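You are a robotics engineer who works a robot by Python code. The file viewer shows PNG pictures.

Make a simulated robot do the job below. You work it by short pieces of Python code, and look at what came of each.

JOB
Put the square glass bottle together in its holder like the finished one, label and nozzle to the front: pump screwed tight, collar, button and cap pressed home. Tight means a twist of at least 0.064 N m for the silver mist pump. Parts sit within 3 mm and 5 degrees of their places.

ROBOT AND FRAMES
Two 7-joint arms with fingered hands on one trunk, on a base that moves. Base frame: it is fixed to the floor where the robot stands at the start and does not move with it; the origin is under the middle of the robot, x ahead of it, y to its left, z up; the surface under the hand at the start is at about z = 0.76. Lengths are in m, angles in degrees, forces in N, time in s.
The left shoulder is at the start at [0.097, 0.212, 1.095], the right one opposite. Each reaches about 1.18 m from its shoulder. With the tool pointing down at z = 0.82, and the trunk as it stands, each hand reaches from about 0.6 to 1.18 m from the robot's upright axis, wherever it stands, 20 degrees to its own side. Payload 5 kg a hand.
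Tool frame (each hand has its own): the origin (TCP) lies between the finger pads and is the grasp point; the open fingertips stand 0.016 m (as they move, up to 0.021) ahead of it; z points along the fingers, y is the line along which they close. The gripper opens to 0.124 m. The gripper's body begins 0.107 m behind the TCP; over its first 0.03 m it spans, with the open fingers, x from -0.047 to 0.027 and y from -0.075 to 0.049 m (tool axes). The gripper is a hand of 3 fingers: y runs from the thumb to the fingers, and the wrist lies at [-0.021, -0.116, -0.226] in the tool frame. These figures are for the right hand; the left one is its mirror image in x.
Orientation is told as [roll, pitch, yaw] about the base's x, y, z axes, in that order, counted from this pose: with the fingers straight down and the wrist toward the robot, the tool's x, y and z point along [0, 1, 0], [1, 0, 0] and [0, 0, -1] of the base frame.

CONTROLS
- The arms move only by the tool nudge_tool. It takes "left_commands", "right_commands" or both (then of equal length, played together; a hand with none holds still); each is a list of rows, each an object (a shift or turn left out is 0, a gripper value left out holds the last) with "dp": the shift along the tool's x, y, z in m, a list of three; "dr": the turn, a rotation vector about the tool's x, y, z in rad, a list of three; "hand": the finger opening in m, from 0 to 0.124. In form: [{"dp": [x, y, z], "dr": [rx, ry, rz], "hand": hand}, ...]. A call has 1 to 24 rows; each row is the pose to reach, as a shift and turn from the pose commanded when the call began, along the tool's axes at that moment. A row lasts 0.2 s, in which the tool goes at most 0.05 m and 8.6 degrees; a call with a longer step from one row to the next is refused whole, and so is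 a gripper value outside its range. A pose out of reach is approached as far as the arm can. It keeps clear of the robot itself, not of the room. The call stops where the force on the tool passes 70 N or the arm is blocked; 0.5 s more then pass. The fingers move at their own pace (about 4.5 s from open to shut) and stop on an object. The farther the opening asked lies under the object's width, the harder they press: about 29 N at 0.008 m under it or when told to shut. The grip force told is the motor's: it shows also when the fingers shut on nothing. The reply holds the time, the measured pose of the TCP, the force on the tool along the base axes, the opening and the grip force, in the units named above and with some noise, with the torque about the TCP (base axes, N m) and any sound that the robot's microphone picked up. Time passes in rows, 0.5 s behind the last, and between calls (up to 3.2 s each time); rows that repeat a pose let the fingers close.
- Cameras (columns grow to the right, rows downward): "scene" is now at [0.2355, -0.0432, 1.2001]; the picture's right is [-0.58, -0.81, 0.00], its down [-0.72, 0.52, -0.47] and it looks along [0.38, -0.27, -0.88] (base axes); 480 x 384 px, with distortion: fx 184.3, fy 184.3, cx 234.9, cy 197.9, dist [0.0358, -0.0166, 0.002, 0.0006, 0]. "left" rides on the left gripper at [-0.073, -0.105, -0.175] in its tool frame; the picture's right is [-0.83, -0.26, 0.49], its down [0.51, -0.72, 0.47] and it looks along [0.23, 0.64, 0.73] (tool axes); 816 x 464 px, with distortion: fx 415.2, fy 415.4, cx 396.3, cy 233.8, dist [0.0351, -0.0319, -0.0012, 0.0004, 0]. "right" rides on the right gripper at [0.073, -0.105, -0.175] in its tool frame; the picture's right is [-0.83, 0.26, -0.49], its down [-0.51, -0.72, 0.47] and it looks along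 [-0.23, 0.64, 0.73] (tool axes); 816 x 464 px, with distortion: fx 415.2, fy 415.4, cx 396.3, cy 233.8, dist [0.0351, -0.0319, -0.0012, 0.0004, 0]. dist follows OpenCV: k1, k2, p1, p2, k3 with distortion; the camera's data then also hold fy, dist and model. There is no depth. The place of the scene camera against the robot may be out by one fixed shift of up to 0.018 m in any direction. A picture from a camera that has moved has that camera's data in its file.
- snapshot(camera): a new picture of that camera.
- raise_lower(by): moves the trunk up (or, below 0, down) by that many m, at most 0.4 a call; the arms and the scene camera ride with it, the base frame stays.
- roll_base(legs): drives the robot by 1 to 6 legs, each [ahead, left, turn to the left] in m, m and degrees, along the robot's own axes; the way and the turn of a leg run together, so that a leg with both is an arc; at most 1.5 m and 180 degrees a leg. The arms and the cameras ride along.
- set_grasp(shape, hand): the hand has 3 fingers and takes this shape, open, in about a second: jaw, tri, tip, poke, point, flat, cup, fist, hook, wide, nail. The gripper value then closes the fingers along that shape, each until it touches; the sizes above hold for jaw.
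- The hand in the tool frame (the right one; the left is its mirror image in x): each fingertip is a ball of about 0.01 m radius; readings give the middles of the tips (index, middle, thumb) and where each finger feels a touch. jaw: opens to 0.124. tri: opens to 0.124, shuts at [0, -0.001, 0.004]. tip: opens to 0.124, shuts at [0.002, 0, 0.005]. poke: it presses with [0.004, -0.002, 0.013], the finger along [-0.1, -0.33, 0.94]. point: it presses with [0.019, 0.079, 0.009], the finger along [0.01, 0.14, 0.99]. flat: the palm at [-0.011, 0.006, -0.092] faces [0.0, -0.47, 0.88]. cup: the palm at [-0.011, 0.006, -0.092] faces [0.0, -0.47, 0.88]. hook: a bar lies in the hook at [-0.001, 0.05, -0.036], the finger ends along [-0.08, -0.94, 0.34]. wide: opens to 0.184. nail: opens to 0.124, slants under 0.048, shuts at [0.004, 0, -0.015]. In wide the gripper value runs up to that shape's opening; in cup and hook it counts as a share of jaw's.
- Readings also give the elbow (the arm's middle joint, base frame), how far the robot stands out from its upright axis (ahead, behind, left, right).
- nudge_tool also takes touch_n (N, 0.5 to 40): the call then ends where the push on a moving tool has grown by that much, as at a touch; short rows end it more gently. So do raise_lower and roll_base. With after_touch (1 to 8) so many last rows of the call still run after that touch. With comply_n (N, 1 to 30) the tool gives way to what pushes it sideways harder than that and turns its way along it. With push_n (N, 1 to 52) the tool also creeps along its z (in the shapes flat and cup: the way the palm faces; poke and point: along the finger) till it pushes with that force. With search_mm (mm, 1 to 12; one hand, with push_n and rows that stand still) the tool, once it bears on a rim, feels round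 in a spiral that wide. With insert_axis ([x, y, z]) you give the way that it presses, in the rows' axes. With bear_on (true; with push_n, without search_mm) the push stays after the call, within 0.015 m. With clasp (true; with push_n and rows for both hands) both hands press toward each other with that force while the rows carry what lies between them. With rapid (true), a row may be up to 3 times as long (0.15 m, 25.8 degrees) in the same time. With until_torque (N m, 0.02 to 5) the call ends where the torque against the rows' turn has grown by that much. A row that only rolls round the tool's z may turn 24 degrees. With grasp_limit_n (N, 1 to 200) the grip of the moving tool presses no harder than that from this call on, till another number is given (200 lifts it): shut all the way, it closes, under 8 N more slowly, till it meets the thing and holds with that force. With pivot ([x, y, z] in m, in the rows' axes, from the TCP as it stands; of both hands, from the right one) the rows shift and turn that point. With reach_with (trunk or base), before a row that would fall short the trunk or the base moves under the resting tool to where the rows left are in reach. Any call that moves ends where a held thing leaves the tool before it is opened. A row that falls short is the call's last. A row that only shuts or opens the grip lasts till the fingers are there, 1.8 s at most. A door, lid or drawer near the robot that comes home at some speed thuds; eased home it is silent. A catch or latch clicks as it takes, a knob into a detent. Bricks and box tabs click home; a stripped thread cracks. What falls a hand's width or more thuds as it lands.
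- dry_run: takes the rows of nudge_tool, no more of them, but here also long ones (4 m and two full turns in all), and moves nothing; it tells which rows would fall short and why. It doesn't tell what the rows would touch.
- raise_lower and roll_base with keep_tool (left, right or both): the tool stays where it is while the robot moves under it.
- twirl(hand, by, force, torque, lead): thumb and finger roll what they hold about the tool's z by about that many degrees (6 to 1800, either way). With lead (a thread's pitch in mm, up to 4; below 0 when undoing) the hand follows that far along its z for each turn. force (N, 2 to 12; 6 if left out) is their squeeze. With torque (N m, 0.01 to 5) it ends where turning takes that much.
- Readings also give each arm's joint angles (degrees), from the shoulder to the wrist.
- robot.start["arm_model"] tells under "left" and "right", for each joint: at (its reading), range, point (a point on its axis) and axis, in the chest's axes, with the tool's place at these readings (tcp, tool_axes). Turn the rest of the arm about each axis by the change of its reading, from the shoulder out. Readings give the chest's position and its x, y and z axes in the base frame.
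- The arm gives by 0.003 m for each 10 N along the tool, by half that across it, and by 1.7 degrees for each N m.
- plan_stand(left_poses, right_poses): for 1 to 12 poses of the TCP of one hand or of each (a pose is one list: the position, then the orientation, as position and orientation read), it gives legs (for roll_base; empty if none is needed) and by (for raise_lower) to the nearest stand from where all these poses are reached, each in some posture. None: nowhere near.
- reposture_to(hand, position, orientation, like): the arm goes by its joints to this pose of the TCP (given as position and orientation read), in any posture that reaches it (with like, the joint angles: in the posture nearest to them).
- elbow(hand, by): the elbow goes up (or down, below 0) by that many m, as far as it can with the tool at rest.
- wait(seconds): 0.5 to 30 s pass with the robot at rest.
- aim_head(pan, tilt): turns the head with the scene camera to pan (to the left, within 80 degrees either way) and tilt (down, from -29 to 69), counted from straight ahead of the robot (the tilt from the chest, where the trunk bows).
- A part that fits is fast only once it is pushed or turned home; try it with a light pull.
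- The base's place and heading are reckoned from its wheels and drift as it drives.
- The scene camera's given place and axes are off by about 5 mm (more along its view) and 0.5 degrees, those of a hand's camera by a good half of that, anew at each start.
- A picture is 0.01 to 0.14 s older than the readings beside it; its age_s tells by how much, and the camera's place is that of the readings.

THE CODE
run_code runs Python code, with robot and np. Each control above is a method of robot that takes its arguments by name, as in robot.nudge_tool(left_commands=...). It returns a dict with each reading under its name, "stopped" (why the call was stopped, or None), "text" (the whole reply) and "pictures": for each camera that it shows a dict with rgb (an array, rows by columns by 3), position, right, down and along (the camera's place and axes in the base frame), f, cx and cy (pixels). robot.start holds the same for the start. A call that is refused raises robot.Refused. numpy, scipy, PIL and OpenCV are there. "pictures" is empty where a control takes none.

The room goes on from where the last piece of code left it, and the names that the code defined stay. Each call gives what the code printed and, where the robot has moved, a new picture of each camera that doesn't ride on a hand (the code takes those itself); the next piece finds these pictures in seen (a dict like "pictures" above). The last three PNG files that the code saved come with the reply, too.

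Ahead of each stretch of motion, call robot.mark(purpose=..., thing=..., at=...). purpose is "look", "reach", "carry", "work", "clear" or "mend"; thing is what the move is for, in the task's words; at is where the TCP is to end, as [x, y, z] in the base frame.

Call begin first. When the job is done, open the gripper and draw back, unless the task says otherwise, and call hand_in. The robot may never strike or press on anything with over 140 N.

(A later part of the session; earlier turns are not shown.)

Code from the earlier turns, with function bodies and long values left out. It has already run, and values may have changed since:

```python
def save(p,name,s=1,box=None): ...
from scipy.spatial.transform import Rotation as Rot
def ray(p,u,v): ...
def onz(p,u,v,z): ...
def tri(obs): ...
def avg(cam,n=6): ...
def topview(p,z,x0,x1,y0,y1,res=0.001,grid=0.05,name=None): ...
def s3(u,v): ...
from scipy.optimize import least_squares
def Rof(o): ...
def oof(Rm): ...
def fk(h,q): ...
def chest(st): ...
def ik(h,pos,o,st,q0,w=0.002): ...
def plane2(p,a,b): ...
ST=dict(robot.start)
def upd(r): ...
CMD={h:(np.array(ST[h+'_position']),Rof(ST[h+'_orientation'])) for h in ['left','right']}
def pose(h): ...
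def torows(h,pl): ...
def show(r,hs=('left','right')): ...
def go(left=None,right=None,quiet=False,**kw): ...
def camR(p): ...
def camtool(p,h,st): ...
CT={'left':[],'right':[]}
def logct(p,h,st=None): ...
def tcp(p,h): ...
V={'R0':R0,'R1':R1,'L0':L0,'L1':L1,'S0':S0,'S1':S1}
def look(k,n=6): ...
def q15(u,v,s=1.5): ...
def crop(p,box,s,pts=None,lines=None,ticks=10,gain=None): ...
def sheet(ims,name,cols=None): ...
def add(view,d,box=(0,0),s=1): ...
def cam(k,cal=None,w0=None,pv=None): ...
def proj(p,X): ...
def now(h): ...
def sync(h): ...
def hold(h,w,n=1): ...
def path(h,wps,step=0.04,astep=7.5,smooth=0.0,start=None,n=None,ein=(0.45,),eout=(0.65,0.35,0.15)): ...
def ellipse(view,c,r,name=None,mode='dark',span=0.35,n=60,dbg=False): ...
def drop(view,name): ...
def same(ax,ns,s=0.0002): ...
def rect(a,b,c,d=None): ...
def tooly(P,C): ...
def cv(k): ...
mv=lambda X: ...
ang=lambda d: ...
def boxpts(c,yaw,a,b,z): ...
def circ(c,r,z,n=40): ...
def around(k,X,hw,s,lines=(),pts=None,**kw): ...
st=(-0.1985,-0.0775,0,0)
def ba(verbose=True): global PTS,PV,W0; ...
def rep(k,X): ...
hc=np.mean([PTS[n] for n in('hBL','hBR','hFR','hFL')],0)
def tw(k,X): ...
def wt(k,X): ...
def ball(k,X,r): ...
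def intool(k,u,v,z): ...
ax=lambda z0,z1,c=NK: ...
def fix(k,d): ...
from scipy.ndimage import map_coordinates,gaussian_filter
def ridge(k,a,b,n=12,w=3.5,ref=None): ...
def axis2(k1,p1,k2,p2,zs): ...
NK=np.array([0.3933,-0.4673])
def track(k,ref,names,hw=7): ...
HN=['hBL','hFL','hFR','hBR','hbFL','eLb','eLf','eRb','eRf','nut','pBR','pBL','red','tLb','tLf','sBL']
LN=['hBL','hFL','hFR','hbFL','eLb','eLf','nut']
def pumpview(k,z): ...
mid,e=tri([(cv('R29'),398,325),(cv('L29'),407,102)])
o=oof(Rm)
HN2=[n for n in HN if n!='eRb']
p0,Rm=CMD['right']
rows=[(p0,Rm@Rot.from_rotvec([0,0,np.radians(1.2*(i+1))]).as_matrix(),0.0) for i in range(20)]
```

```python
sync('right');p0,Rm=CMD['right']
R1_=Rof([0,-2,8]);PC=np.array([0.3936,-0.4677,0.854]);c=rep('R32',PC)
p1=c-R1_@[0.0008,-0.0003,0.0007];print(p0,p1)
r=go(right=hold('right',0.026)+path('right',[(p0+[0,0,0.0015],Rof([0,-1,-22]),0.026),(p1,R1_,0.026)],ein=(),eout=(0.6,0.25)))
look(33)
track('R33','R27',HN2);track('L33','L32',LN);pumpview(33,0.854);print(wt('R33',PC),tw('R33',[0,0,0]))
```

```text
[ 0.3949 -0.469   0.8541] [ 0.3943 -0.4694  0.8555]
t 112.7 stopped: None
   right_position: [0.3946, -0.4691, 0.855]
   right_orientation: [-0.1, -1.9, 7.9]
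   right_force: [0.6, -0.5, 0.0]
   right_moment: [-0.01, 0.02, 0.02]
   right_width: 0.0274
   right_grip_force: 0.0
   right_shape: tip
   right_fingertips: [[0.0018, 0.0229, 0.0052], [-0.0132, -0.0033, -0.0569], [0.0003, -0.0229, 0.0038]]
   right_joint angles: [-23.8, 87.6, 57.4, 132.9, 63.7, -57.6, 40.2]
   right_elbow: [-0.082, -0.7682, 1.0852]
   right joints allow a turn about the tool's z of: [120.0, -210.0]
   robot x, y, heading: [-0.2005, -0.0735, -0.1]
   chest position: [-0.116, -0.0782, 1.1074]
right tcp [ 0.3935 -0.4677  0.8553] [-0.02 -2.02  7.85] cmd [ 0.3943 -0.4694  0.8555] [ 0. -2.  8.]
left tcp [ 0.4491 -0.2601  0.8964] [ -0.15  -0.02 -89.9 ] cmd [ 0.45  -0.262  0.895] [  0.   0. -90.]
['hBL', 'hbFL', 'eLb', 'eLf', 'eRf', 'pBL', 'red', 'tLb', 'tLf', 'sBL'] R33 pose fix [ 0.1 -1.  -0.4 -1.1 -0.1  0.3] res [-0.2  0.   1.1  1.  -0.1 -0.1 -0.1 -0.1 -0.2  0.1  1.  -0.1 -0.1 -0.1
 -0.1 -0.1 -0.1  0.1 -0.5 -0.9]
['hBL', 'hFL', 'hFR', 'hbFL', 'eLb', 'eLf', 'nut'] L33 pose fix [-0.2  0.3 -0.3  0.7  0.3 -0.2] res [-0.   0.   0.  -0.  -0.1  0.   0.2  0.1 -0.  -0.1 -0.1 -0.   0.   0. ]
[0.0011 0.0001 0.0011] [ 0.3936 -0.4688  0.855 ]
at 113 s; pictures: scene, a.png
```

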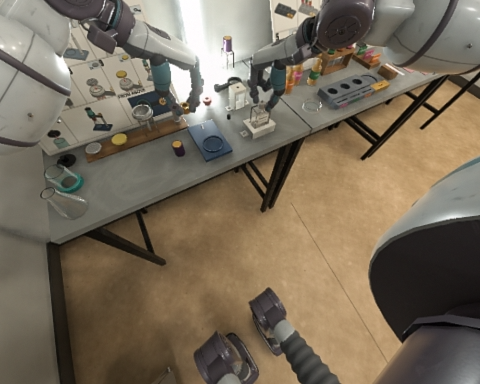

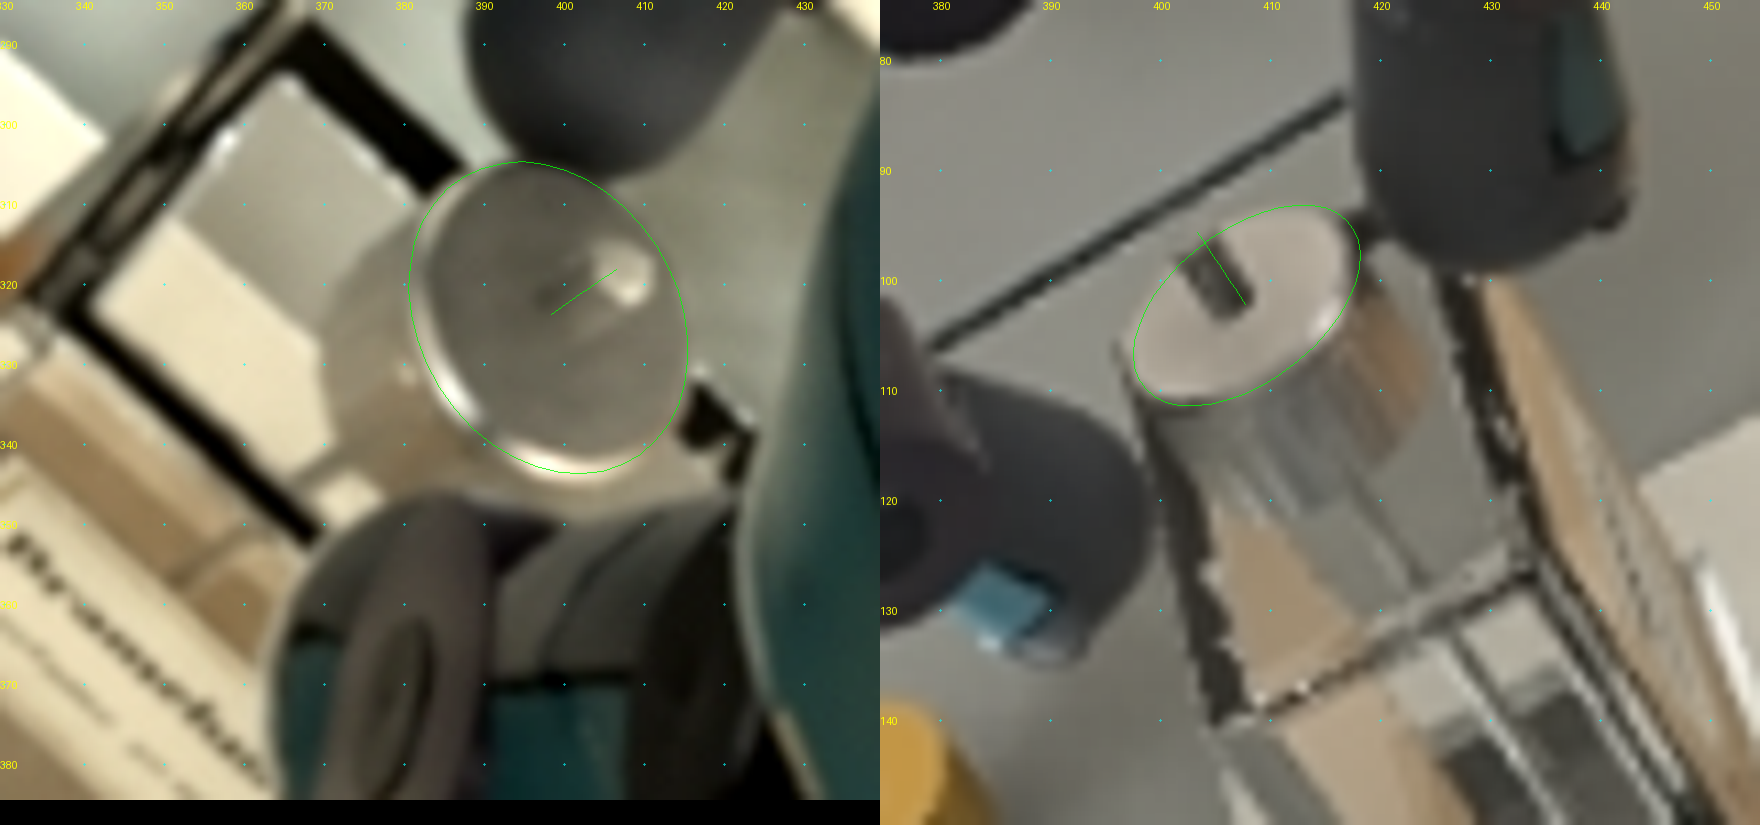

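```python
r=go(right=hold('right',0.0,4),grasp_limit_n=16)
def twist(step,n,tq):
    p0,Rm=CMD['right'];c=p0+Rm@[0.0005,0,0.004];rows=[]
    for i in range(n):
        Z=Rot.from_euler('z',-step*(i+1),degrees=True).as_matrix();rows.append((c+Z@(p0-c),Z@Rm,0.0))
    return go(right=rows,until_torque=tq,grasp_limit_n=16)
r=twist(1.3,24,0.095)
look(34)
track('R34','R27',HN2);track('L34','L33',LN);pumpview(34,0.854);print(wt('R34',PC),tw('R34',[0,0,0]))
```

```text
t 114.5 stopped: None
   right_position: [0.3945, -0.469, 0.8564]
   right_orientation: [0.1, -1.9, 7.9]
   right_force: [0.0, 0.2, 0.0]
   right_mean force: [0.26, -0.03, -0.05]
   right_moment: [0.0, -0.02, 0.03]
   right_width: 0.0185
   right_grip_force: 15.7
   right_shape: tip
   right_fingertips: [[0.0033, 0.0157, 0.0059], [-0.0127, -0.0043, -0.0692], [-0.0004, -0.0187, 0.0026]]
   right_touch: [[0.0029, 0.0097, 0.0048], -, [0.0006, -0.011, 0.0019]]
   right_joint angles: [-23.9, 87.6, 57.4, 132.9, 63.6, -57.5, 40.3]
   right_elbow: [-0.082, -0.7682, 1.0852]
   right joints allow a turn about the tool's z of: [120.0, -210.0]
   robot x, y, heading: [-0.2004, -0.0735, -0.1]
   chest position: [-0.1158, -0.0782, 1.1074]
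t 118.2 stopped: stopped in row 12 (right hand): the torque grew by the amount asked; the commanded pose is now the measured one
   right_position: [0.3954, -0.4701, 0.8559]
   right_orientation: [0.1, -1.9, -5.9]
   right_force: [-0.2, -0.4, -0.7]
   right_moment: [0.0, -0.01, 0.07]
   right_width: 0.016
   right_grip_force: 16.0
   right_shape: tip
   right_fingertips: [[0.0033, 0.0157, 0.0059], [-0.0132, -0.003, -0.0713], [-0.0011, -0.018, 0.0019]]
   right_touch: [[0.0018, 0.0103, 0.002], -, [-0.0006, -0.0109, 0.0025]]
   right_joint angles: [-23.5, 90.1, 56.2, 135.4, 55.2, -65.0, 59.4]
   right_elbow: [-0.0666, -0.7699, 1.0933]
   right joints allow a turn about the tool's z of: [110.0, -230.0]
   robot x, y, heading: [-0.2005, -0.0735, -0.1]
   chest position: [-0.1158, -0.0782, 1.1074]
   stopped in row 12 (right hand): the torque grew by the amount asked; the commanded pose is now the measured one
right tcp [ 0.3958 -0.4676  0.8545] [ 0.12 -1.94 -5.78] cmd [ 0.3954 -0.4701  0.8559] [ 0.1 -1.9 -5.9]
left tcp [ 0.4492 -0.2602  0.8964] [ -0.16  -0.01 -89.91] cmd [ 0.45  -0.262  0.895] [  0.   0. -90.]
['hBL', 'hFL', 'hFR', 'hbFL', 'eLb', 'eLf', 'eRf', 'pBR', 'pBL', 'red', 'tLb', 'tLf', 'sBL'] R34 pose fix [-1.  -1.3  0.1 -0.1 -0.1 -1.8] res [-0.   0.2 -0.2  0.  -0.1 -0.   0.3  0.3 -0.   0.1  0.3 -0.1 -0.2 -0.
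 -0.   0.   0.3 -0.3  0.1  0.  -0.3 -0.  -0.2  0.2  0.3 -0.4]
['hBL', 'hFL', 'hFR', 'hbFL', 'eLb', 'eLf', 'nut'] L34 pose fix [-0.2  0.3 -0.3  0.7  0.3 -0.1] res [ 0.  -0.  -0.   0.   0.   0.  -0.1 -0.1  0.1  0.1  0.1  0.  -0.   0. ]
[ 0.0013 -0.0011  0.0005] [ 0.3946 -0.4691  0.8546]
at 118 s; pictures: scene, a.png
```

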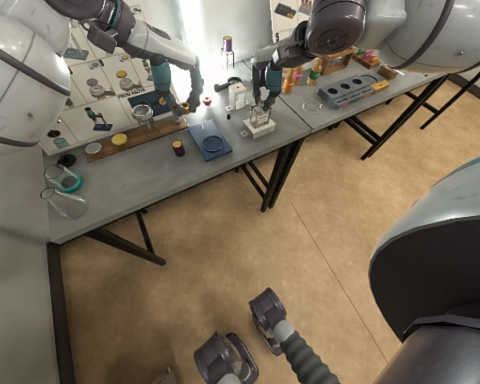

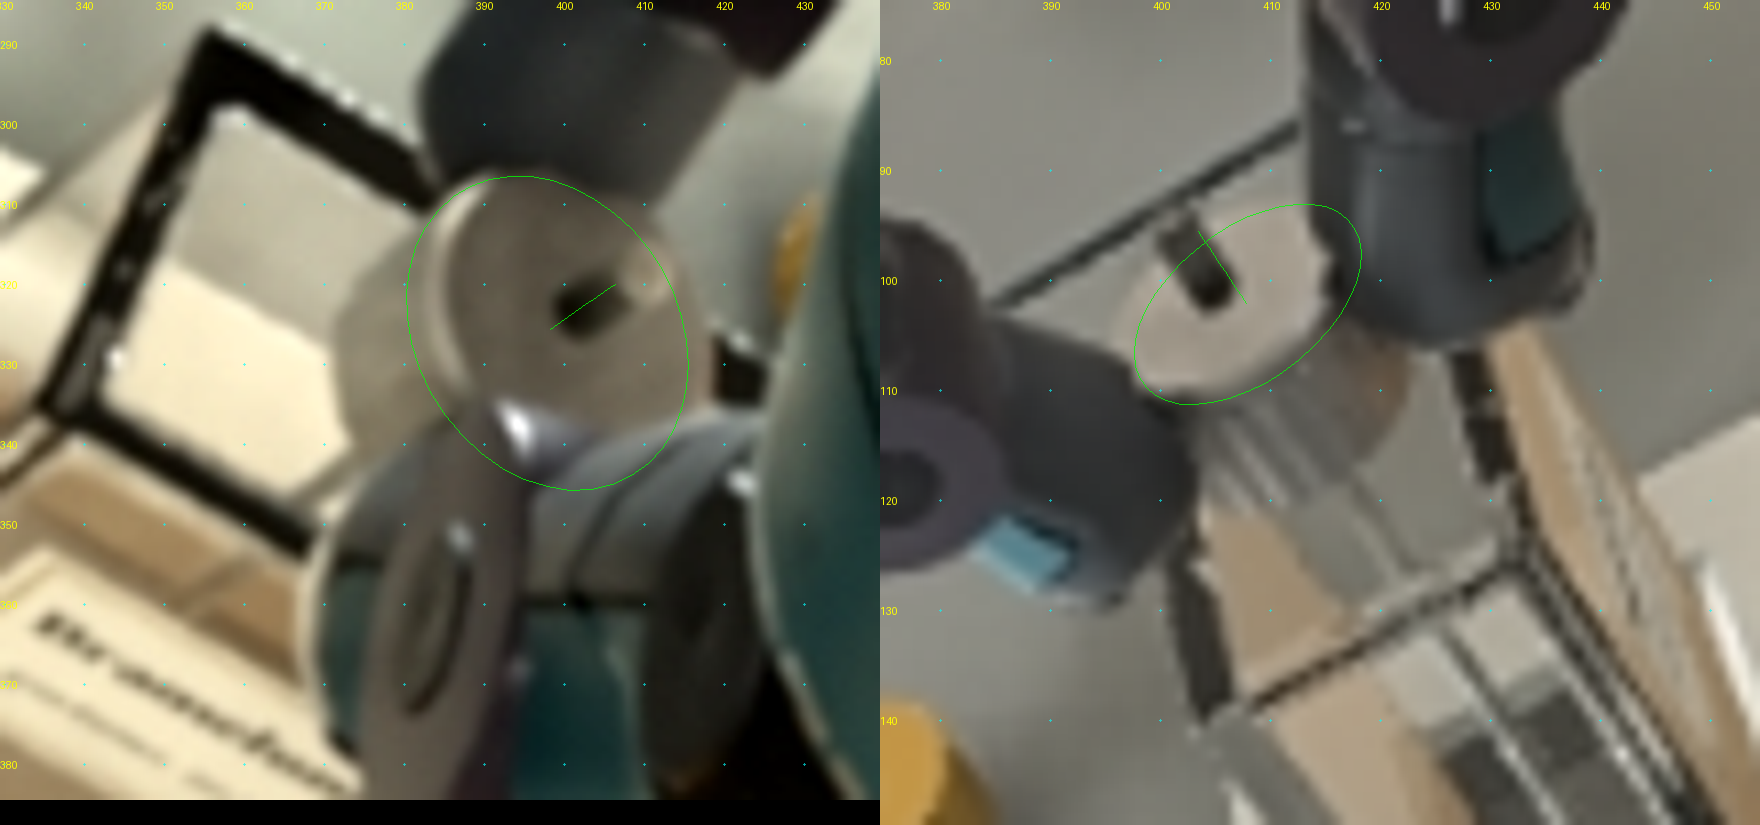

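```python
M=[ST['right_moment']]
for i in range(4):
    r=upd(robot.wait(seconds=0.5));M.append(r['right_moment'])
show(r,('right',));print(np.array(M),np.mean(M,0))
```

```text
t 120.2 stopped: None
   right_position: [0.3954, -0.4702, 0.8558]
   right_orientation: [0.2, -2.0, -5.8]
   right_force: [0.1, -0.5, -1.2]
   right_mean force: [-0.54, -0.22, -0.53]
   right_moment: [-0.02, -0.02, 0.13]
   right_width: 0.0161
   right_grip_force: 15.7
   right_shape: tip
   right_fingertips: [[0.0033, 0.0157, 0.0059], [-0.0132, -0.003, -0.0713], [0.0004, -0.0184, 0.0029]]
   right_touch: [[0.0018, 0.0104, 0.0019], -, [0.0003, -0.011, 0.0019]]
   right_joint angles: [-23.5, 90.0, 56.2, 135.4, 55.2, -65.0, 59.3]
   right_elbow: [-0.0666, -0.7699, 1.0933]
   robot x, y, heading: [-0.2005, -0.0735, -0.1]
   chest position: [-0.1158, -0.0782, 1.1074]
[[ 0.   -0.01  0.07]
 [ 0.03  0.    0.1 ]
 [ 0.01 -0.04  0.13]
 [ 0.01 -0.04  0.09]
 [-0.02 -0.02  0.13]] [ 0.006 -0.022  0.104]
at 120 s; pictures: scene
```

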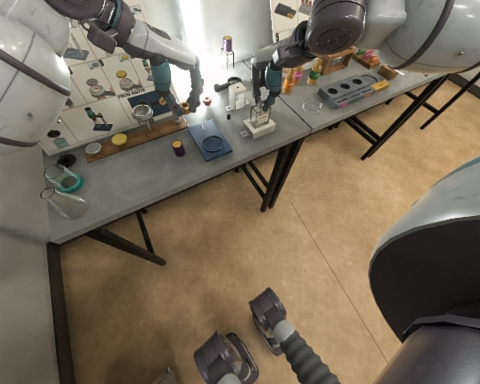

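```python
from scipy.spatial import ConvexHull
track('R11','R8',HN2);track('R10','R8',HN2);track('R18','R17',['red','pBR','tLb','tLf','sBL']);track('R22','R17',['red','pBR','tLb','tLf','sBL'])
def cylpts(c,a,r,h,n=48):
    a=np.array(a,float);a=a/np.linalg.norm(a);e1=np.cross(a,[0,1,0]);e1/=np.linalg.norm(e1);e2=np.cross(a,e1);t=np.linspace(0,2*np.pi,n+1)[:,None]
    ring=np.array(c)+r*(np.cos(t)*e1+np.sin(t)*e2);return ring,ring-a*h
def silh(k,c,a,r,h):
    q=proj(cv(k),np.vstack(cylpts(c,a,r,h)));return ConvexHull(q)
def edgepts(k,H,w=2.5,dark=True,mask=None,minc=12):
    im=gaussian_filter(V[k]['rgb'].astype(float),(.5,.5,0));P=H.points[H.vertices];P=np.vstack([P,P[:1]]);s=np.r_[0,np.cumsum(np.linalg.norm(np.diff(P,axis=0),axis=1))];out=[]
    for si in np.arange(0,s[-1],1.5):
        q=np.array([np.interp(si,s,P[:,0]),np.interp(si,s,P[:,1])]);nn=H.equations[np.argmax(H.equations@np.r_[q,1]),:2]
        if mask and not mask(*q): continue
        ks=np.linspace(-w-1,w+1,int(20*(w+1))+1);Q=q+ks[:,None]*nn
        pr=np.stack([map_coordinates(im[...,j],[Q[:,1],Q[:,0]],order=1) for j in range(3)],1);g=np.gradient(gaussian_filter(pr,(5,0)),axis=0)*10
        g=g.mean(1) if dark is True else (np.linalg.norm(g,axis=1)/1.73 if dark is False else g@np.array(dark))
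        g[abs(ks)>w]=-1e9;i=np.argmax(g)
        if g[i]>minc and abs(ks[i])<w-.15: out.append(Q[i])
    return np.array(out).reshape(-1,2)
def hd(H,E): return (np.c_[E,np.ones(len(E))]@H.equations.T).max(1)
x=np.array([0.4925,-0.418,0.773,0.0065,0.013]);ks=['R0','R1','R2','R8','R10','R11','R12','R27','R30','R33','L13','R17']
for it in range(3):
    E={k:edgepts(k,silh(k,x[:3],[0,0,1],x[3],x[4])) for k in ks}
    rr=least_squares(lambda x:np.concatenate([hd(silh(k,x[:3],[0,0,1],x[3],x[4]),E[k]) for k in ks]),x,x_scale=.001,diff_step=1e-4,loss='soft_l1',f_scale=.3);x=rr.x
print('button',x,np.std(rr.fun));BT=x.copy()
def hitcyl(k,u,v,c,r):
    o,d=ray(cv(k),u,v);m=o[:2]-c[:2];a=d[:2]@d[:2];b=m@d[:2];disc=b*b-a*(m@m-r*r);t=(-b-np.sqrt(max(disc,0)))/a;X=o+t*d;return ang(X[:2]-c[:2]),X[2]
nz,e=tri([(cv('R0'),162.2,270),(cv('R1'),200.9,108.8),(cv('R2'),345.8,252.8)]);print(nz,e,ang(nz-BT[:3]),np.linalg.norm((nz-BT[:3])[:2]))
sheet([around(k,BT[:3]-[0,0,.006],16,14,cylpts(BT[:3],[0,0,1],BT[3],BT[4]),pts=[nz],gain=(0,200,.6),ticks=5) for k in('R0','R1','R2','R33','R27','L13')],'c.png',3)
sheet([crop(V[k],(280,0,500,150),4,ticks=20) for k in('L32','L33')],'a.png')
sheet([crop(V[k],(215,0,335,135),6,ticks=20) for k in('S32','S33')],'b.png')
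print([(n,PTS[n]) for n in('sFL','sFR','sBL')])
```

```text
['hBL', 'hFL', 'hFR', 'hbFL', 'eLb', 'eLf', 'pBR', 'pBL', 'red', 'tLf'] R11 pose fix [-0.1  0.8  0.   0.5  0.8  0.6] res [-0.2 -0.1 -0.2 -0.1  0.4 -0.   0.2  0.2  0.1 -0.1 -0.2  0.2 -0.4 -0.1
  0.7 -0.2 -0.2 -0.  -0.4  0.2]
['hBL', 'hFL', 'hFR', 'hbFL', 'eLb', 'eLf', 'pBL', 'red', 'tLb', 'tLf'] R10 pose fix [-0.6 -0.6 -0.1  0.   1.1  1.1] res [-0.2  0.1  0.   0.   0.1 -0.2  0.2  0.1  0.2 -0.1  0.   0.3 -0.1 -0.4
  0.   0.3 -0.3 -0.3 -0.   0.2]
['red', 'pBR', 'tLb', 'tLf'] R18 pose fix [-0.3  0.6 -1.1  0.7  0.6  0.5] res [ 0.   0.   0.2  0.2 -0.3  0.1 -0.1 -0.2]
['red', 'pBR', 'tLb', 'tLf'] R22 pose fix [-0.4  0.1 -1.5  0.2  1.   0.4] res [-0.2  0.2  0.3  0.1 -0.3  0.1 -0.  -0.3]
button [ 0.4925 -0.4161  0.7722  0.0062  0.0129] 0.288446994049418
[ 0.4911 -0.4219  0.7685] [array([0.2, 0.2]), array([-0., -0.]), array([-0.1, -0.1])] -103.86788882709229 0.0060048831074328325
[('sFL', array([ 0.5113, -0.4552,  0.8265])), ('sFR', array([ 0.5058, -0.498 ,  0.8266])), ('sBL', array([ 0.5511, -0.4602,  0.8265]))]
at 120 s; pictures: c.png, a.png, b.png
```

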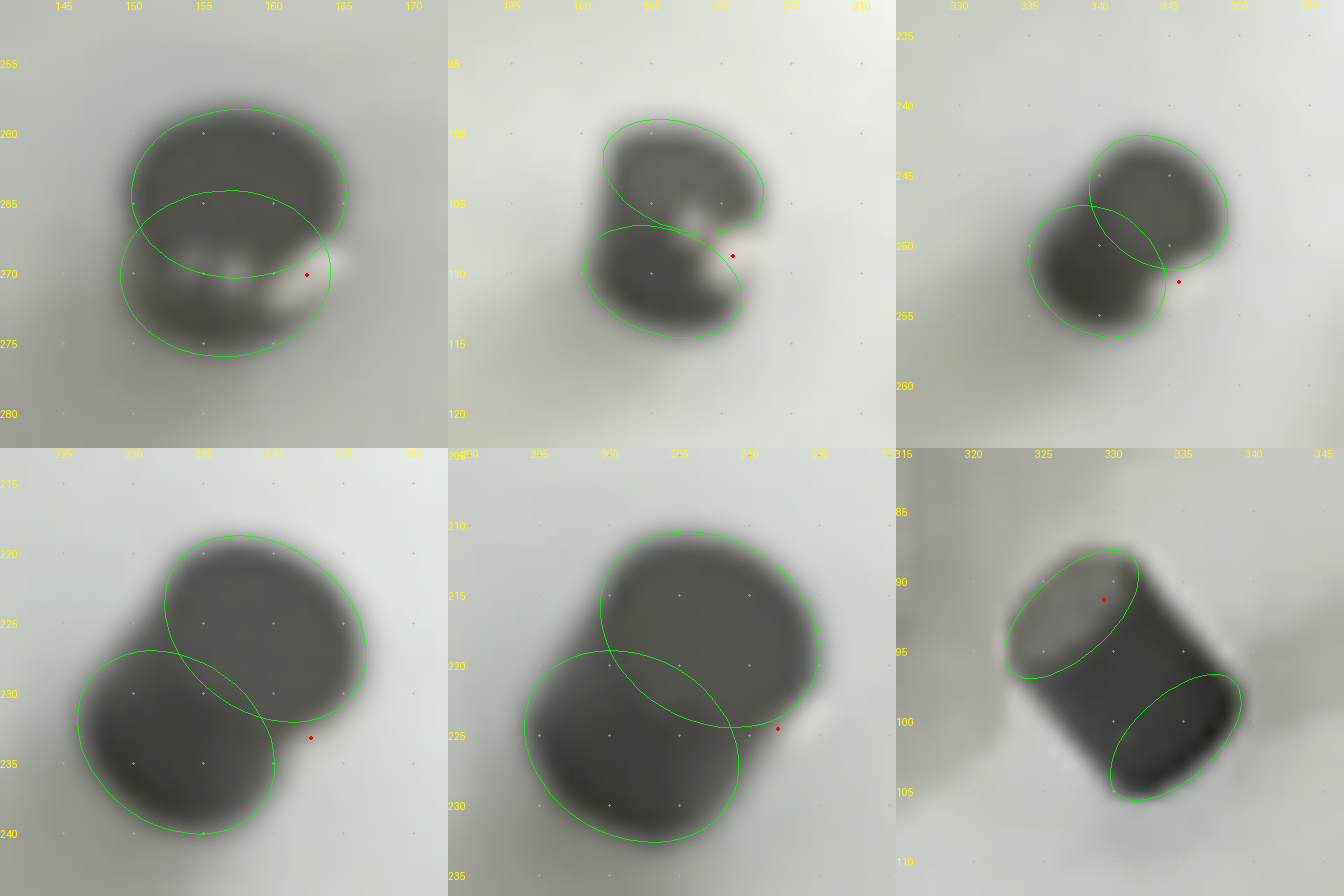

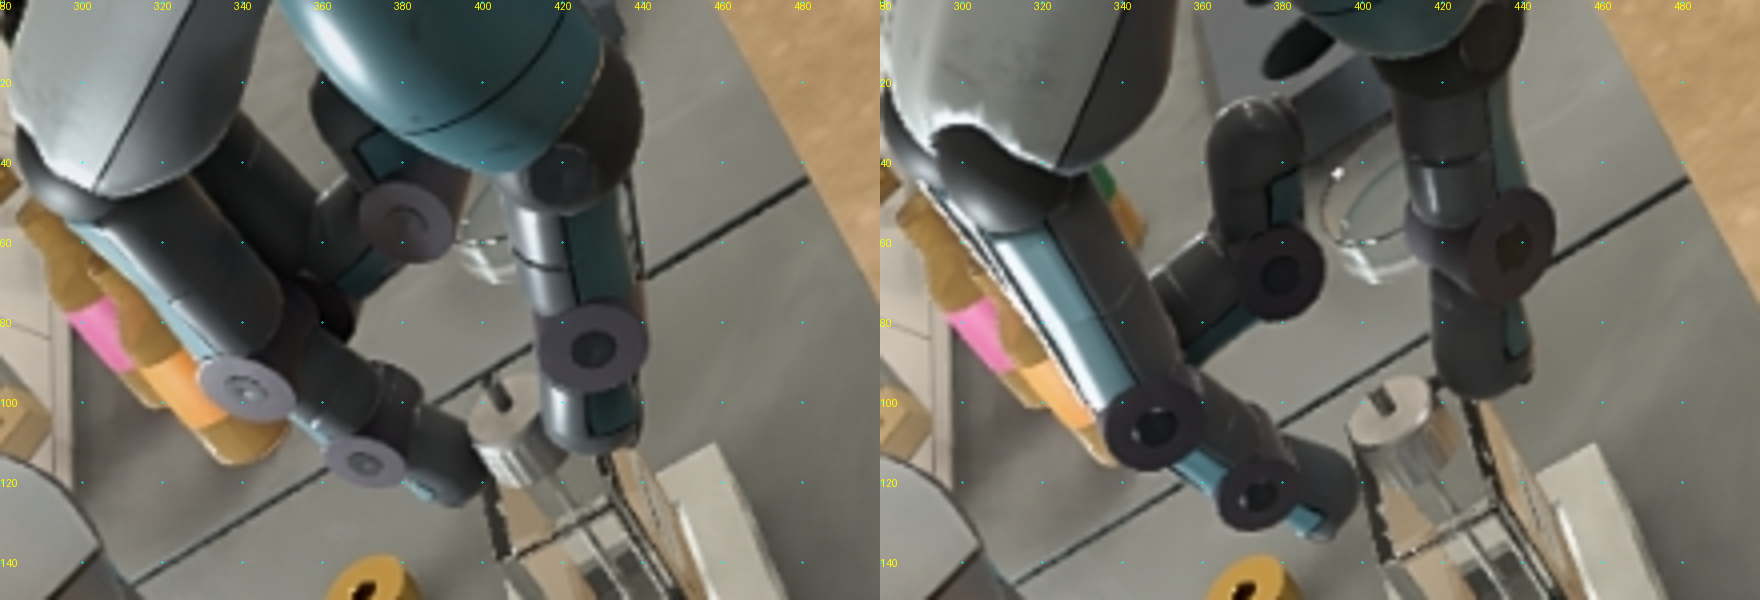

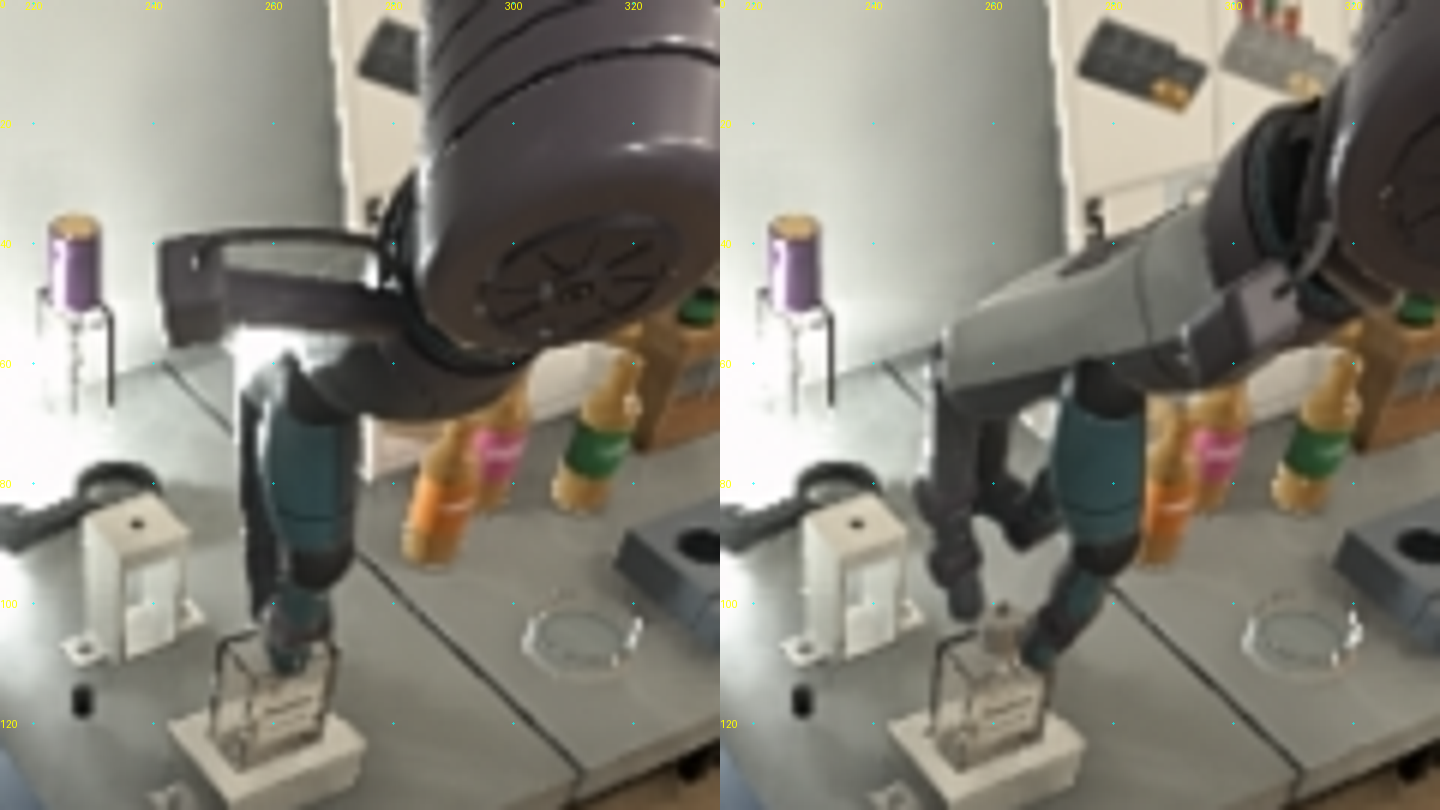

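```python
wl=[([0.39,-0.467,0.895],[0,0,-90]),([0.39,-0.467,0.857],[0,0,-90]),([0.39,-0.467,0.90],[0,0,-90]),([0.47,-0.41,0.88],[0,0,-30]),([0.4925,-0.416,0.83],[0,0,-8]),([0.4925,-0.416,0.774],[0,0,-8])]
print(robot.dry_run(left_commands=torows('left',[(np.array(p),Rof(o),None) for p,o in wl]))['text'])
q=np.array(ST['left_joint angles'])
for p,o in wl:
    q,e,mg,el=ik('left',p,o,st,q);print(p,o,q.round(),round(e,4),round(mg),el.round(2))
def fakecam(h,p,o):
    Rc=Rot.from_matrix([c[1] for c in CT[h]]).mean().as_matrix();tc=np.mean([c[0] for c in CT[h]],0);Rm=Rof(o);M=Rm@Rc
    q=dict(V['R34']);q.update(position=np.array(p)+Rm@tc,right=M[:,0],down=M[:,1],along=M[:,2]);return q
q=np.array(ST['right_joint angles'])
for p,o in [([0.36,-0.60,0.86],[0,0,20]),([0.35,-0.59,0.85],[0,0,10]),([0.33,-0.59,0.85],[0,0,5]),([0.38,-0.61,0.85],[0,0,30]),([0.33,-0.58,0.84],[0,-10,10])]:
    c=fakecam('right',p,o);qq,e,mg,el=ik('right',p,o,st,q)
    print(p,o,c['position'],proj(c,[[.3935,-.4675,.86],[.3935,-.4675,.885],BT[:3]]).round(),ang(c['position']-PC).round(),np.linalg.norm(c['position']-PC).round(3),qq.round(),round(e,3),el.round(2))
```

```text
every row is in reach
left fingertips at the last pose, as now bent (base frame): [[0.503, -0.424, 0.77], [0.512, -0.402, 0.77], [0.475, -0.412, 0.772]]
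[0.39, -0.467, 0.895] [0, 0, -90] [118.  -2. -79.  89.  82. -64.  -0.] 0.0 21 [0.37 0.08 1.04]
[0.39, -0.467, 0.857] [0, 0, -90] [115.  -2. -81.  89.  80. -62.  -1.] 0.0 21 [0.37 0.08 1.02]
[0.39, -0.467, 0.9] [0, 0, -90] [119.  -2. -79.  89.  83. -64.  -0.] 0.0 21 [0.37 0.08 1.05]
[0.47, -0.41, 0.88] [0, 0, -30] [123.   1. -86.  96.  54. -78.  67.] 0.0 24 [0.38 0.11 1.08]
[0.4925, -0.416, 0.83] [0, 0, -8] [123.  -4. -92.  89.  51. -86.  88.] 0.0001 19 [0.37 0.06 1.07]
[0.4925, -0.416, 0.774] [0, 0, -8] [117.  -4. -93.  88.  44. -85.  87.] 0.0001 19 [0.37 0.06 1.02]
[0.36, -0.6, 0.86] [0, 0, 20] [ 0.2364 -0.5667  1.0352] [[269. 112.]
 [282.  79.]
 [285. 104.]] -148.0 0.26 [ -5.  72.  50. 121.  84. -67.  -3.] 0.0 [-0.16 -0.75  0.99]
[0.35, -0.59, 0.85] [0, 0, 10] [ 0.234  -0.5358  1.0252] [[263. 112.]
 [277.  76.]
 [259.  92.]] -157.0 0.244 [ -7.  70.  50. 126.  75. -67.  11.] 0.0 [-0.18 -0.75  0.98]
[0.33, -0.59, 0.85] [0, 0, 5] [ 0.2192 -0.5259  1.0252] [[266.  99.]
 [279.  63.]
 [249.  79.]] -162.0 0.251 [ -9.  68.  53. 129.  71. -69.  17.] 0.0 [-0.2  -0.74  0.97]
[0.38, -0.61, 0.85] [0, 0, 30] [ 0.2525 -0.5987  1.0252] [[273.  90.]
 [287.  54.]
 [308. 102.]] -137.0 0.258 [ -1.  75.  44. 115.  92. -65. -17.] 0.0 [-0.14 -0.76  1.  ]
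[0.33, -0.58, 0.84] [0, -10, 10] [ 0.1856 -0.5308  0.9944] [[299. 112.]
 [317.  76.]
 [269. 117.]] -163.0 0.259 [ -7.  59.  51. 131.  70. -61.   7.] 0.0 [-0.23 -0.71  0.92]
at 120 s; pictures: scene
```

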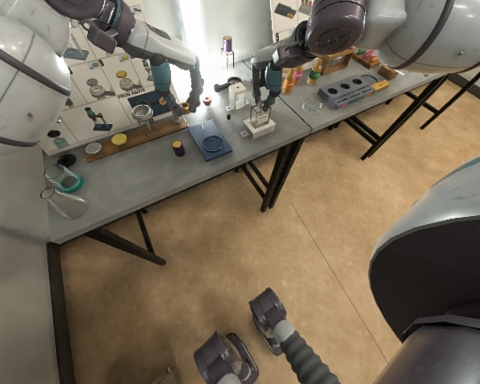

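```python
sync('right');p0,Rm=CMD['right']
W=[0.335,-0.63,0.877]
robot.mark(purpose='clear',thing='silver mist pump',at=W)
pr=hold('right',0.032)+path('right',[(p0+[0,-0.002,0.035],[0,-1,-5],0.032),(W,[0,0,10],0.032)],step=0.03,smooth=0.7,eout=(0.6,0.25))
r=go(right=pr)
look(35)
track('R35','R2',HN);track('L35','L34',LN)
save(V['R35'],'r.png',1.5)
ns=[n for n in PTS if n[0] in 'hestpn' and n not in('tablec','tube','stem')]
around('R35',hc+[0,0,0.04],85,8,[circ(NK,.0102,.854)],pts=[PTS[n] for n in ns]).save('a.png')
sheet([around(k,PC,25,15,[circ(NK,.0102,.854)],gain=True,ticks=5) for k in('R35','L35')],'b.png')
```

```text
t 123.6 stopped: None
   right_position: [0.3336, -0.6321, 0.8784]
   right_orientation: [0.1, 0.0, 9.7]
   right_force: [0.9, -0.1, -0.1]
   right_moment: [0.01, 0.0, 0.01]
   right_width: 0.0317
   right_grip_force: 0.1
   right_shape: tip
   right_fingertips: [[0.0015, 0.0266, 0.0045], [-0.0133, -0.0035, -0.0577], [0.0002, -0.0276, 0.0027]]
   right_joint angles: [-19.3, 69.9, 65.2, 123.1, 81.5, -66.4, 5.6]
   right_elbow: [-0.2034, -0.7509, 1.0058]
   right joints allow a turn about the tool's z of: [150.0, -190.0]
   robot x, y, heading: [-0.2004, -0.0735, -0.1]
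   chest position: [-0.1172, -0.0783, 1.1066]
right tcp [ 0.333  -0.6323  0.8782] [0.04 0.03 9.77] cmd [ 0.335 -0.63   0.877] [ 0.  0. 10.]
left tcp [ 0.4492 -0.26    0.8964] [ -0.16  -0.03 -89.9 ] cmd [ 0.45  -0.262  0.895] [  0.   0. -90.]
['eLb', 'eLf', 'eRb', 'eRf', 'nut', 'red', 'tLf'] R35 pose fix [ 0.7  0.4 -1.  -0.3 -0.   0.1] res [ 0.1  0.2  0.3  0.1 -0.1  0.1 -0.3 -0.2 -0.2 -0.2 -0.4  0.   0.4 -0.1]
['hBL', 'hFL', 'hFR', 'hbFL', 'eLb', 'eLf', 'nut'] L35 pose fix [-0.2  0.4 -0.2  0.7  0.2 -0.5] res [-0.1 -0.1 -0.  -0.1 -0.1 -0.   0.3  0.3  0.  -0.  -0.1 -0.   0.  -0.1]
at 124 s; pictures: scene, r.png, a.png, b.png
```

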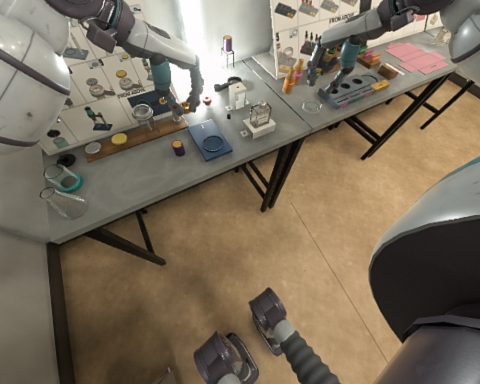

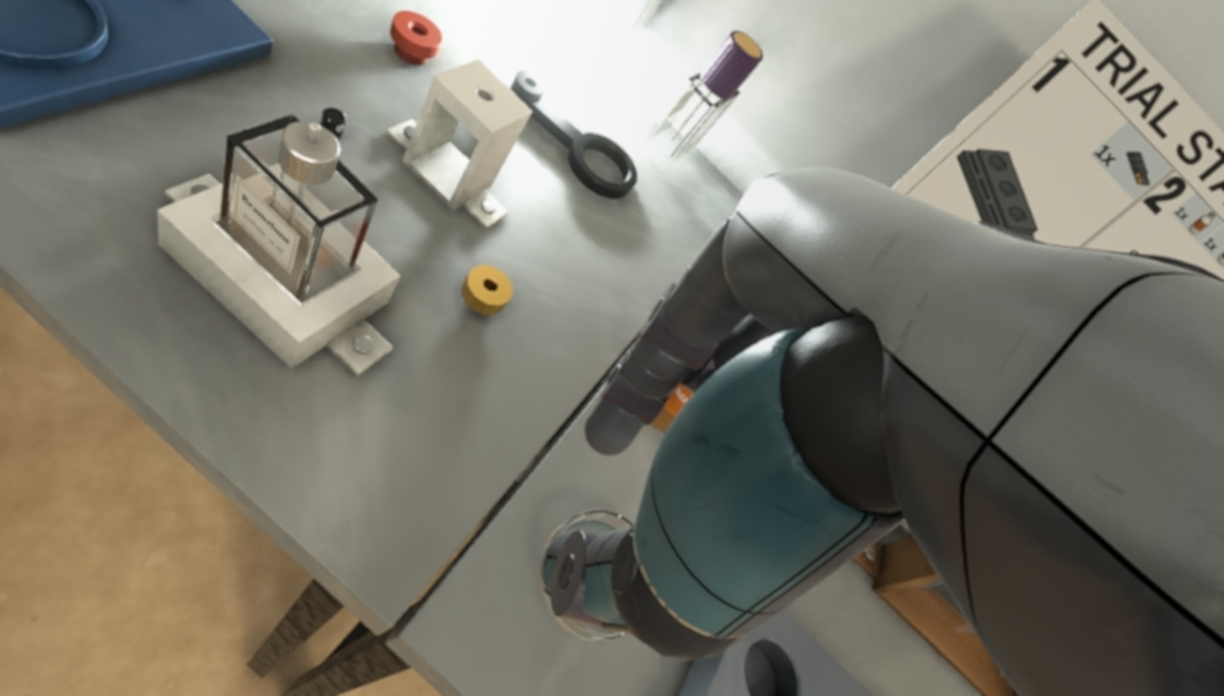

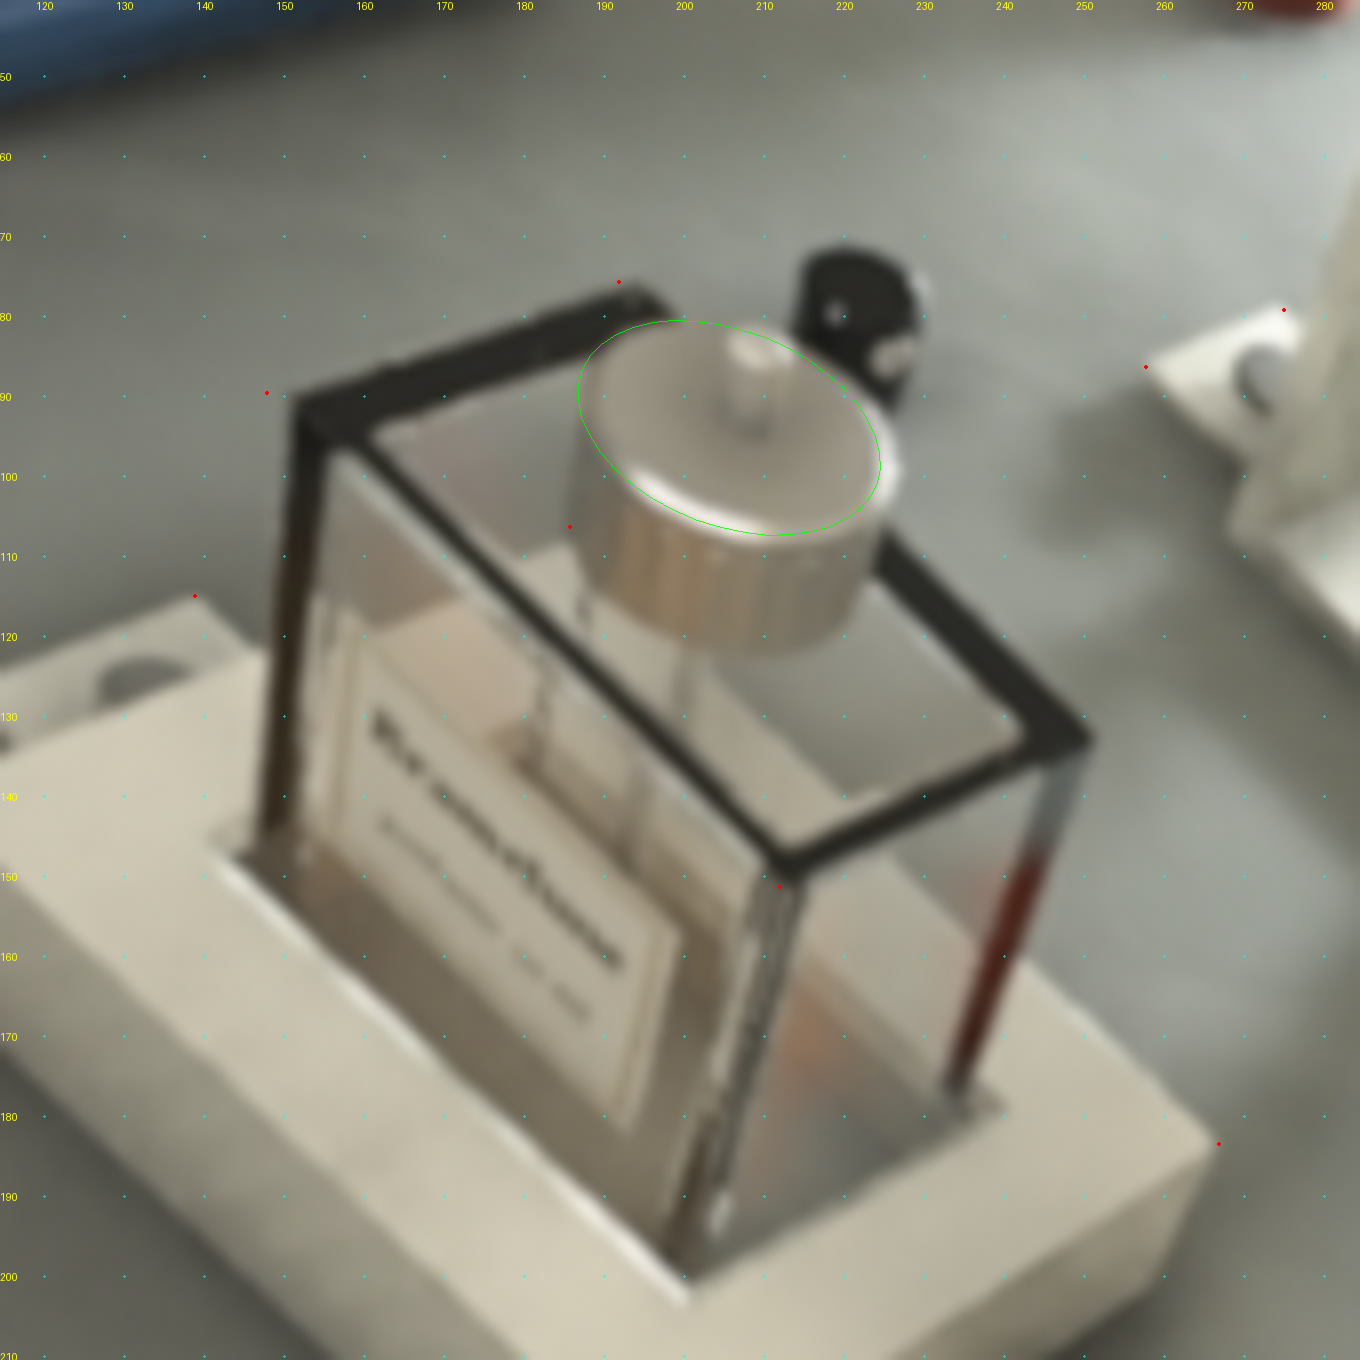

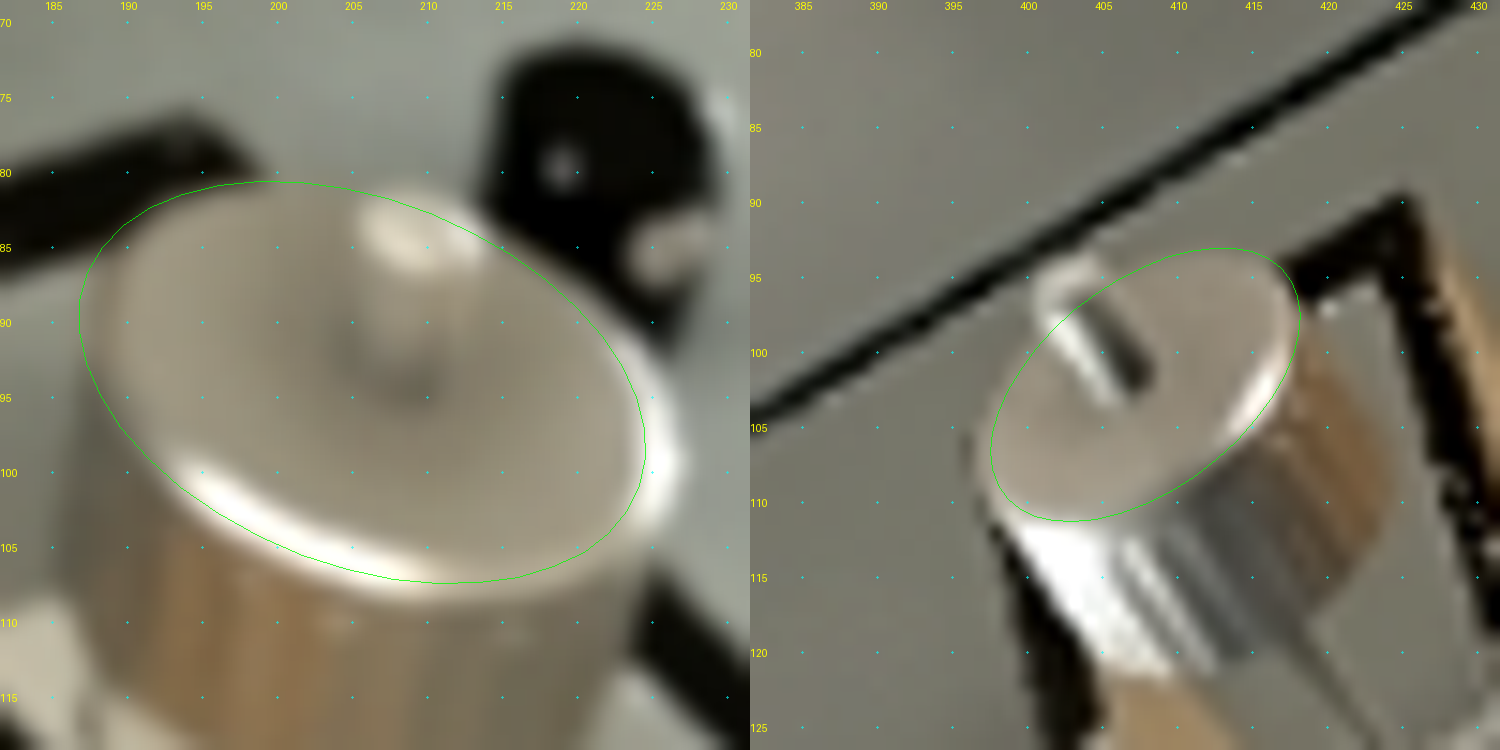

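```python
PC,e=tri([(cv('R35'),206.8,93.7),(cv('L35'),407,102)]);print(PC,e);print(tri([(cv('R35'),209.7,83.8),(cv('L35'),402.6,95.3)]))
NK=PC[:2].copy()
robot.mark(purpose='carry',thing='collar',at=[NK[0]-0.0078,NK[1],0.857])
r=upd(robot.elbow(hand='left',by=0.07));show(r,('left',))
T=np.array([NK[0]-0.0078,NK[1]-0.0005,0.8835])
pl=path('left',[(T+[0.002,0.01,0.012],[0,0,-90]),(T,[0,0,-90])],step=0.025,smooth=0.6,ein=(0.3,0.6),eout=(0.65,0.4,0.2,0.08))
r=go(left=pl)
look(36)
track('R36','R35',HN);track('L36','L35',HN)
sheet([around('L36',PC+[0,0,0.0],75,6,[circ(NK,.0102,.854),circ(NK,.0125,.884),circ(NK,.0125,.866)],pts=[PTS[n] for n in ns]),around('R36',PC+[0,0,0.0],75,6,[circ(NK,.0102,.854),circ(NK,.0125,.884),circ(NK,.0125,.866)],pts=[PTS[n] for n in ns])],'a.png')
crop(V['R35'],(95,105,280,260),8,pts=proj(cv('R35'),[PTS[n] for n in ns])).save('b.png')
```

```text
[ 0.3937 -0.4676  0.8542] [array([ 0.2, -0.1]), array([0.1, 0. ])]
(array([ 0.3938, -0.4679,  0.8623]), [array([-0.,  0.]), array([-0., -0.])])
t 124.6 stopped: None
   left_position: [0.4497, -0.2605, 0.8966]
   left_orientation: [-0.1, 0.1, -89.9]
   left_force: [0.4, -0.3, 0.6]
   left_moment: [0.03, -0.03, 0.0]
   left_width: 0.0133
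   left_grip_force: 14.8
   left_shape: jaw
   left_fingertips: [[-0.0076, 0.0122, 0.0047], [0.0146, 0.0178, 0.0054], [0.0005, -0.0181, 0.0027]]
   left_touch: [[-0.0027, 0.0077, 0.0037], [0.0127, 0.012, 0.0054], [0.0031, -0.0112, 0.004]]
   left_joint angles: [114.2, 20.3, -73.1, 101.6, 89.2, -68.5, -11.7]
   left_elbow: [0.3527, 0.2733, 1.0145]
   robot x, y, heading: [-0.2005, -0.0735, -0.1]
   chest position: [-0.118, -0.077, 1.1081]
t 127.6 stopped: None
   left_position: [0.3866, -0.4676, 0.8839]
   left_orientation: [-0.1, 0.1, -89.9]
   left_force: [-0.1, 0.2, -0.2]
   left_moment: [0.02, 0.02, 0.0]
   left_width: 0.0133
   left_grip_force: 15.1
   left_shape: jaw
   left_fingertips: [[-0.0076, 0.0122, 0.0047], [0.0146, 0.0178, 0.0054], [0.0005, -0.0181, 0.0027]]
   left_touch: [[-0.003, 0.007, 0.0036], [0.0128, 0.0119, 0.0052], [0.0025, -0.0115, 0.0047]]
   left_joint angles: [117.8, -1.7, -80.0, 89.5, 82.2, -63.1, -0.1]
   left_elbow: [0.3712, 0.0868, 1.0382]
   left joints allow a turn about the tool's z of: [90.0, -130.0]
   robot x, y, heading: [-0.2005, -0.0735, -0.1]
   chest position: [-0.1174, -0.0769, 1.1086]
right tcp [ 0.3333 -0.6319  0.8783] [0.03 0.06 9.64] cmd [ 0.335 -0.63   0.877] [ 0.  0. 10.]
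left tcp [ 0.3867 -0.4664  0.8837] [ -0.13   0.17 -89.85] cmd [ 0.3859 -0.4681  0.8835] [  0.   0. -90.]
['hBL', 'hFL', 'hFR', 'hBR', 'hbFL', 'eLb', 'eLf', 'eRb', 'eRf', 'nut'] R36 pose fix [ 0.3  0.1 -0.7 -0.6  0.   0.3] res [-0.1  0.  -0.1  0.2  0.2 -0.1 -0.1  0.1  0.  -0.1 -0.   0.2  0.2  0.
 -0.1 -0.1 -0.2 -0.1 -0.  -0.2]
['hFR']
at 128 s; pictures: scene, a.png, b.png
```

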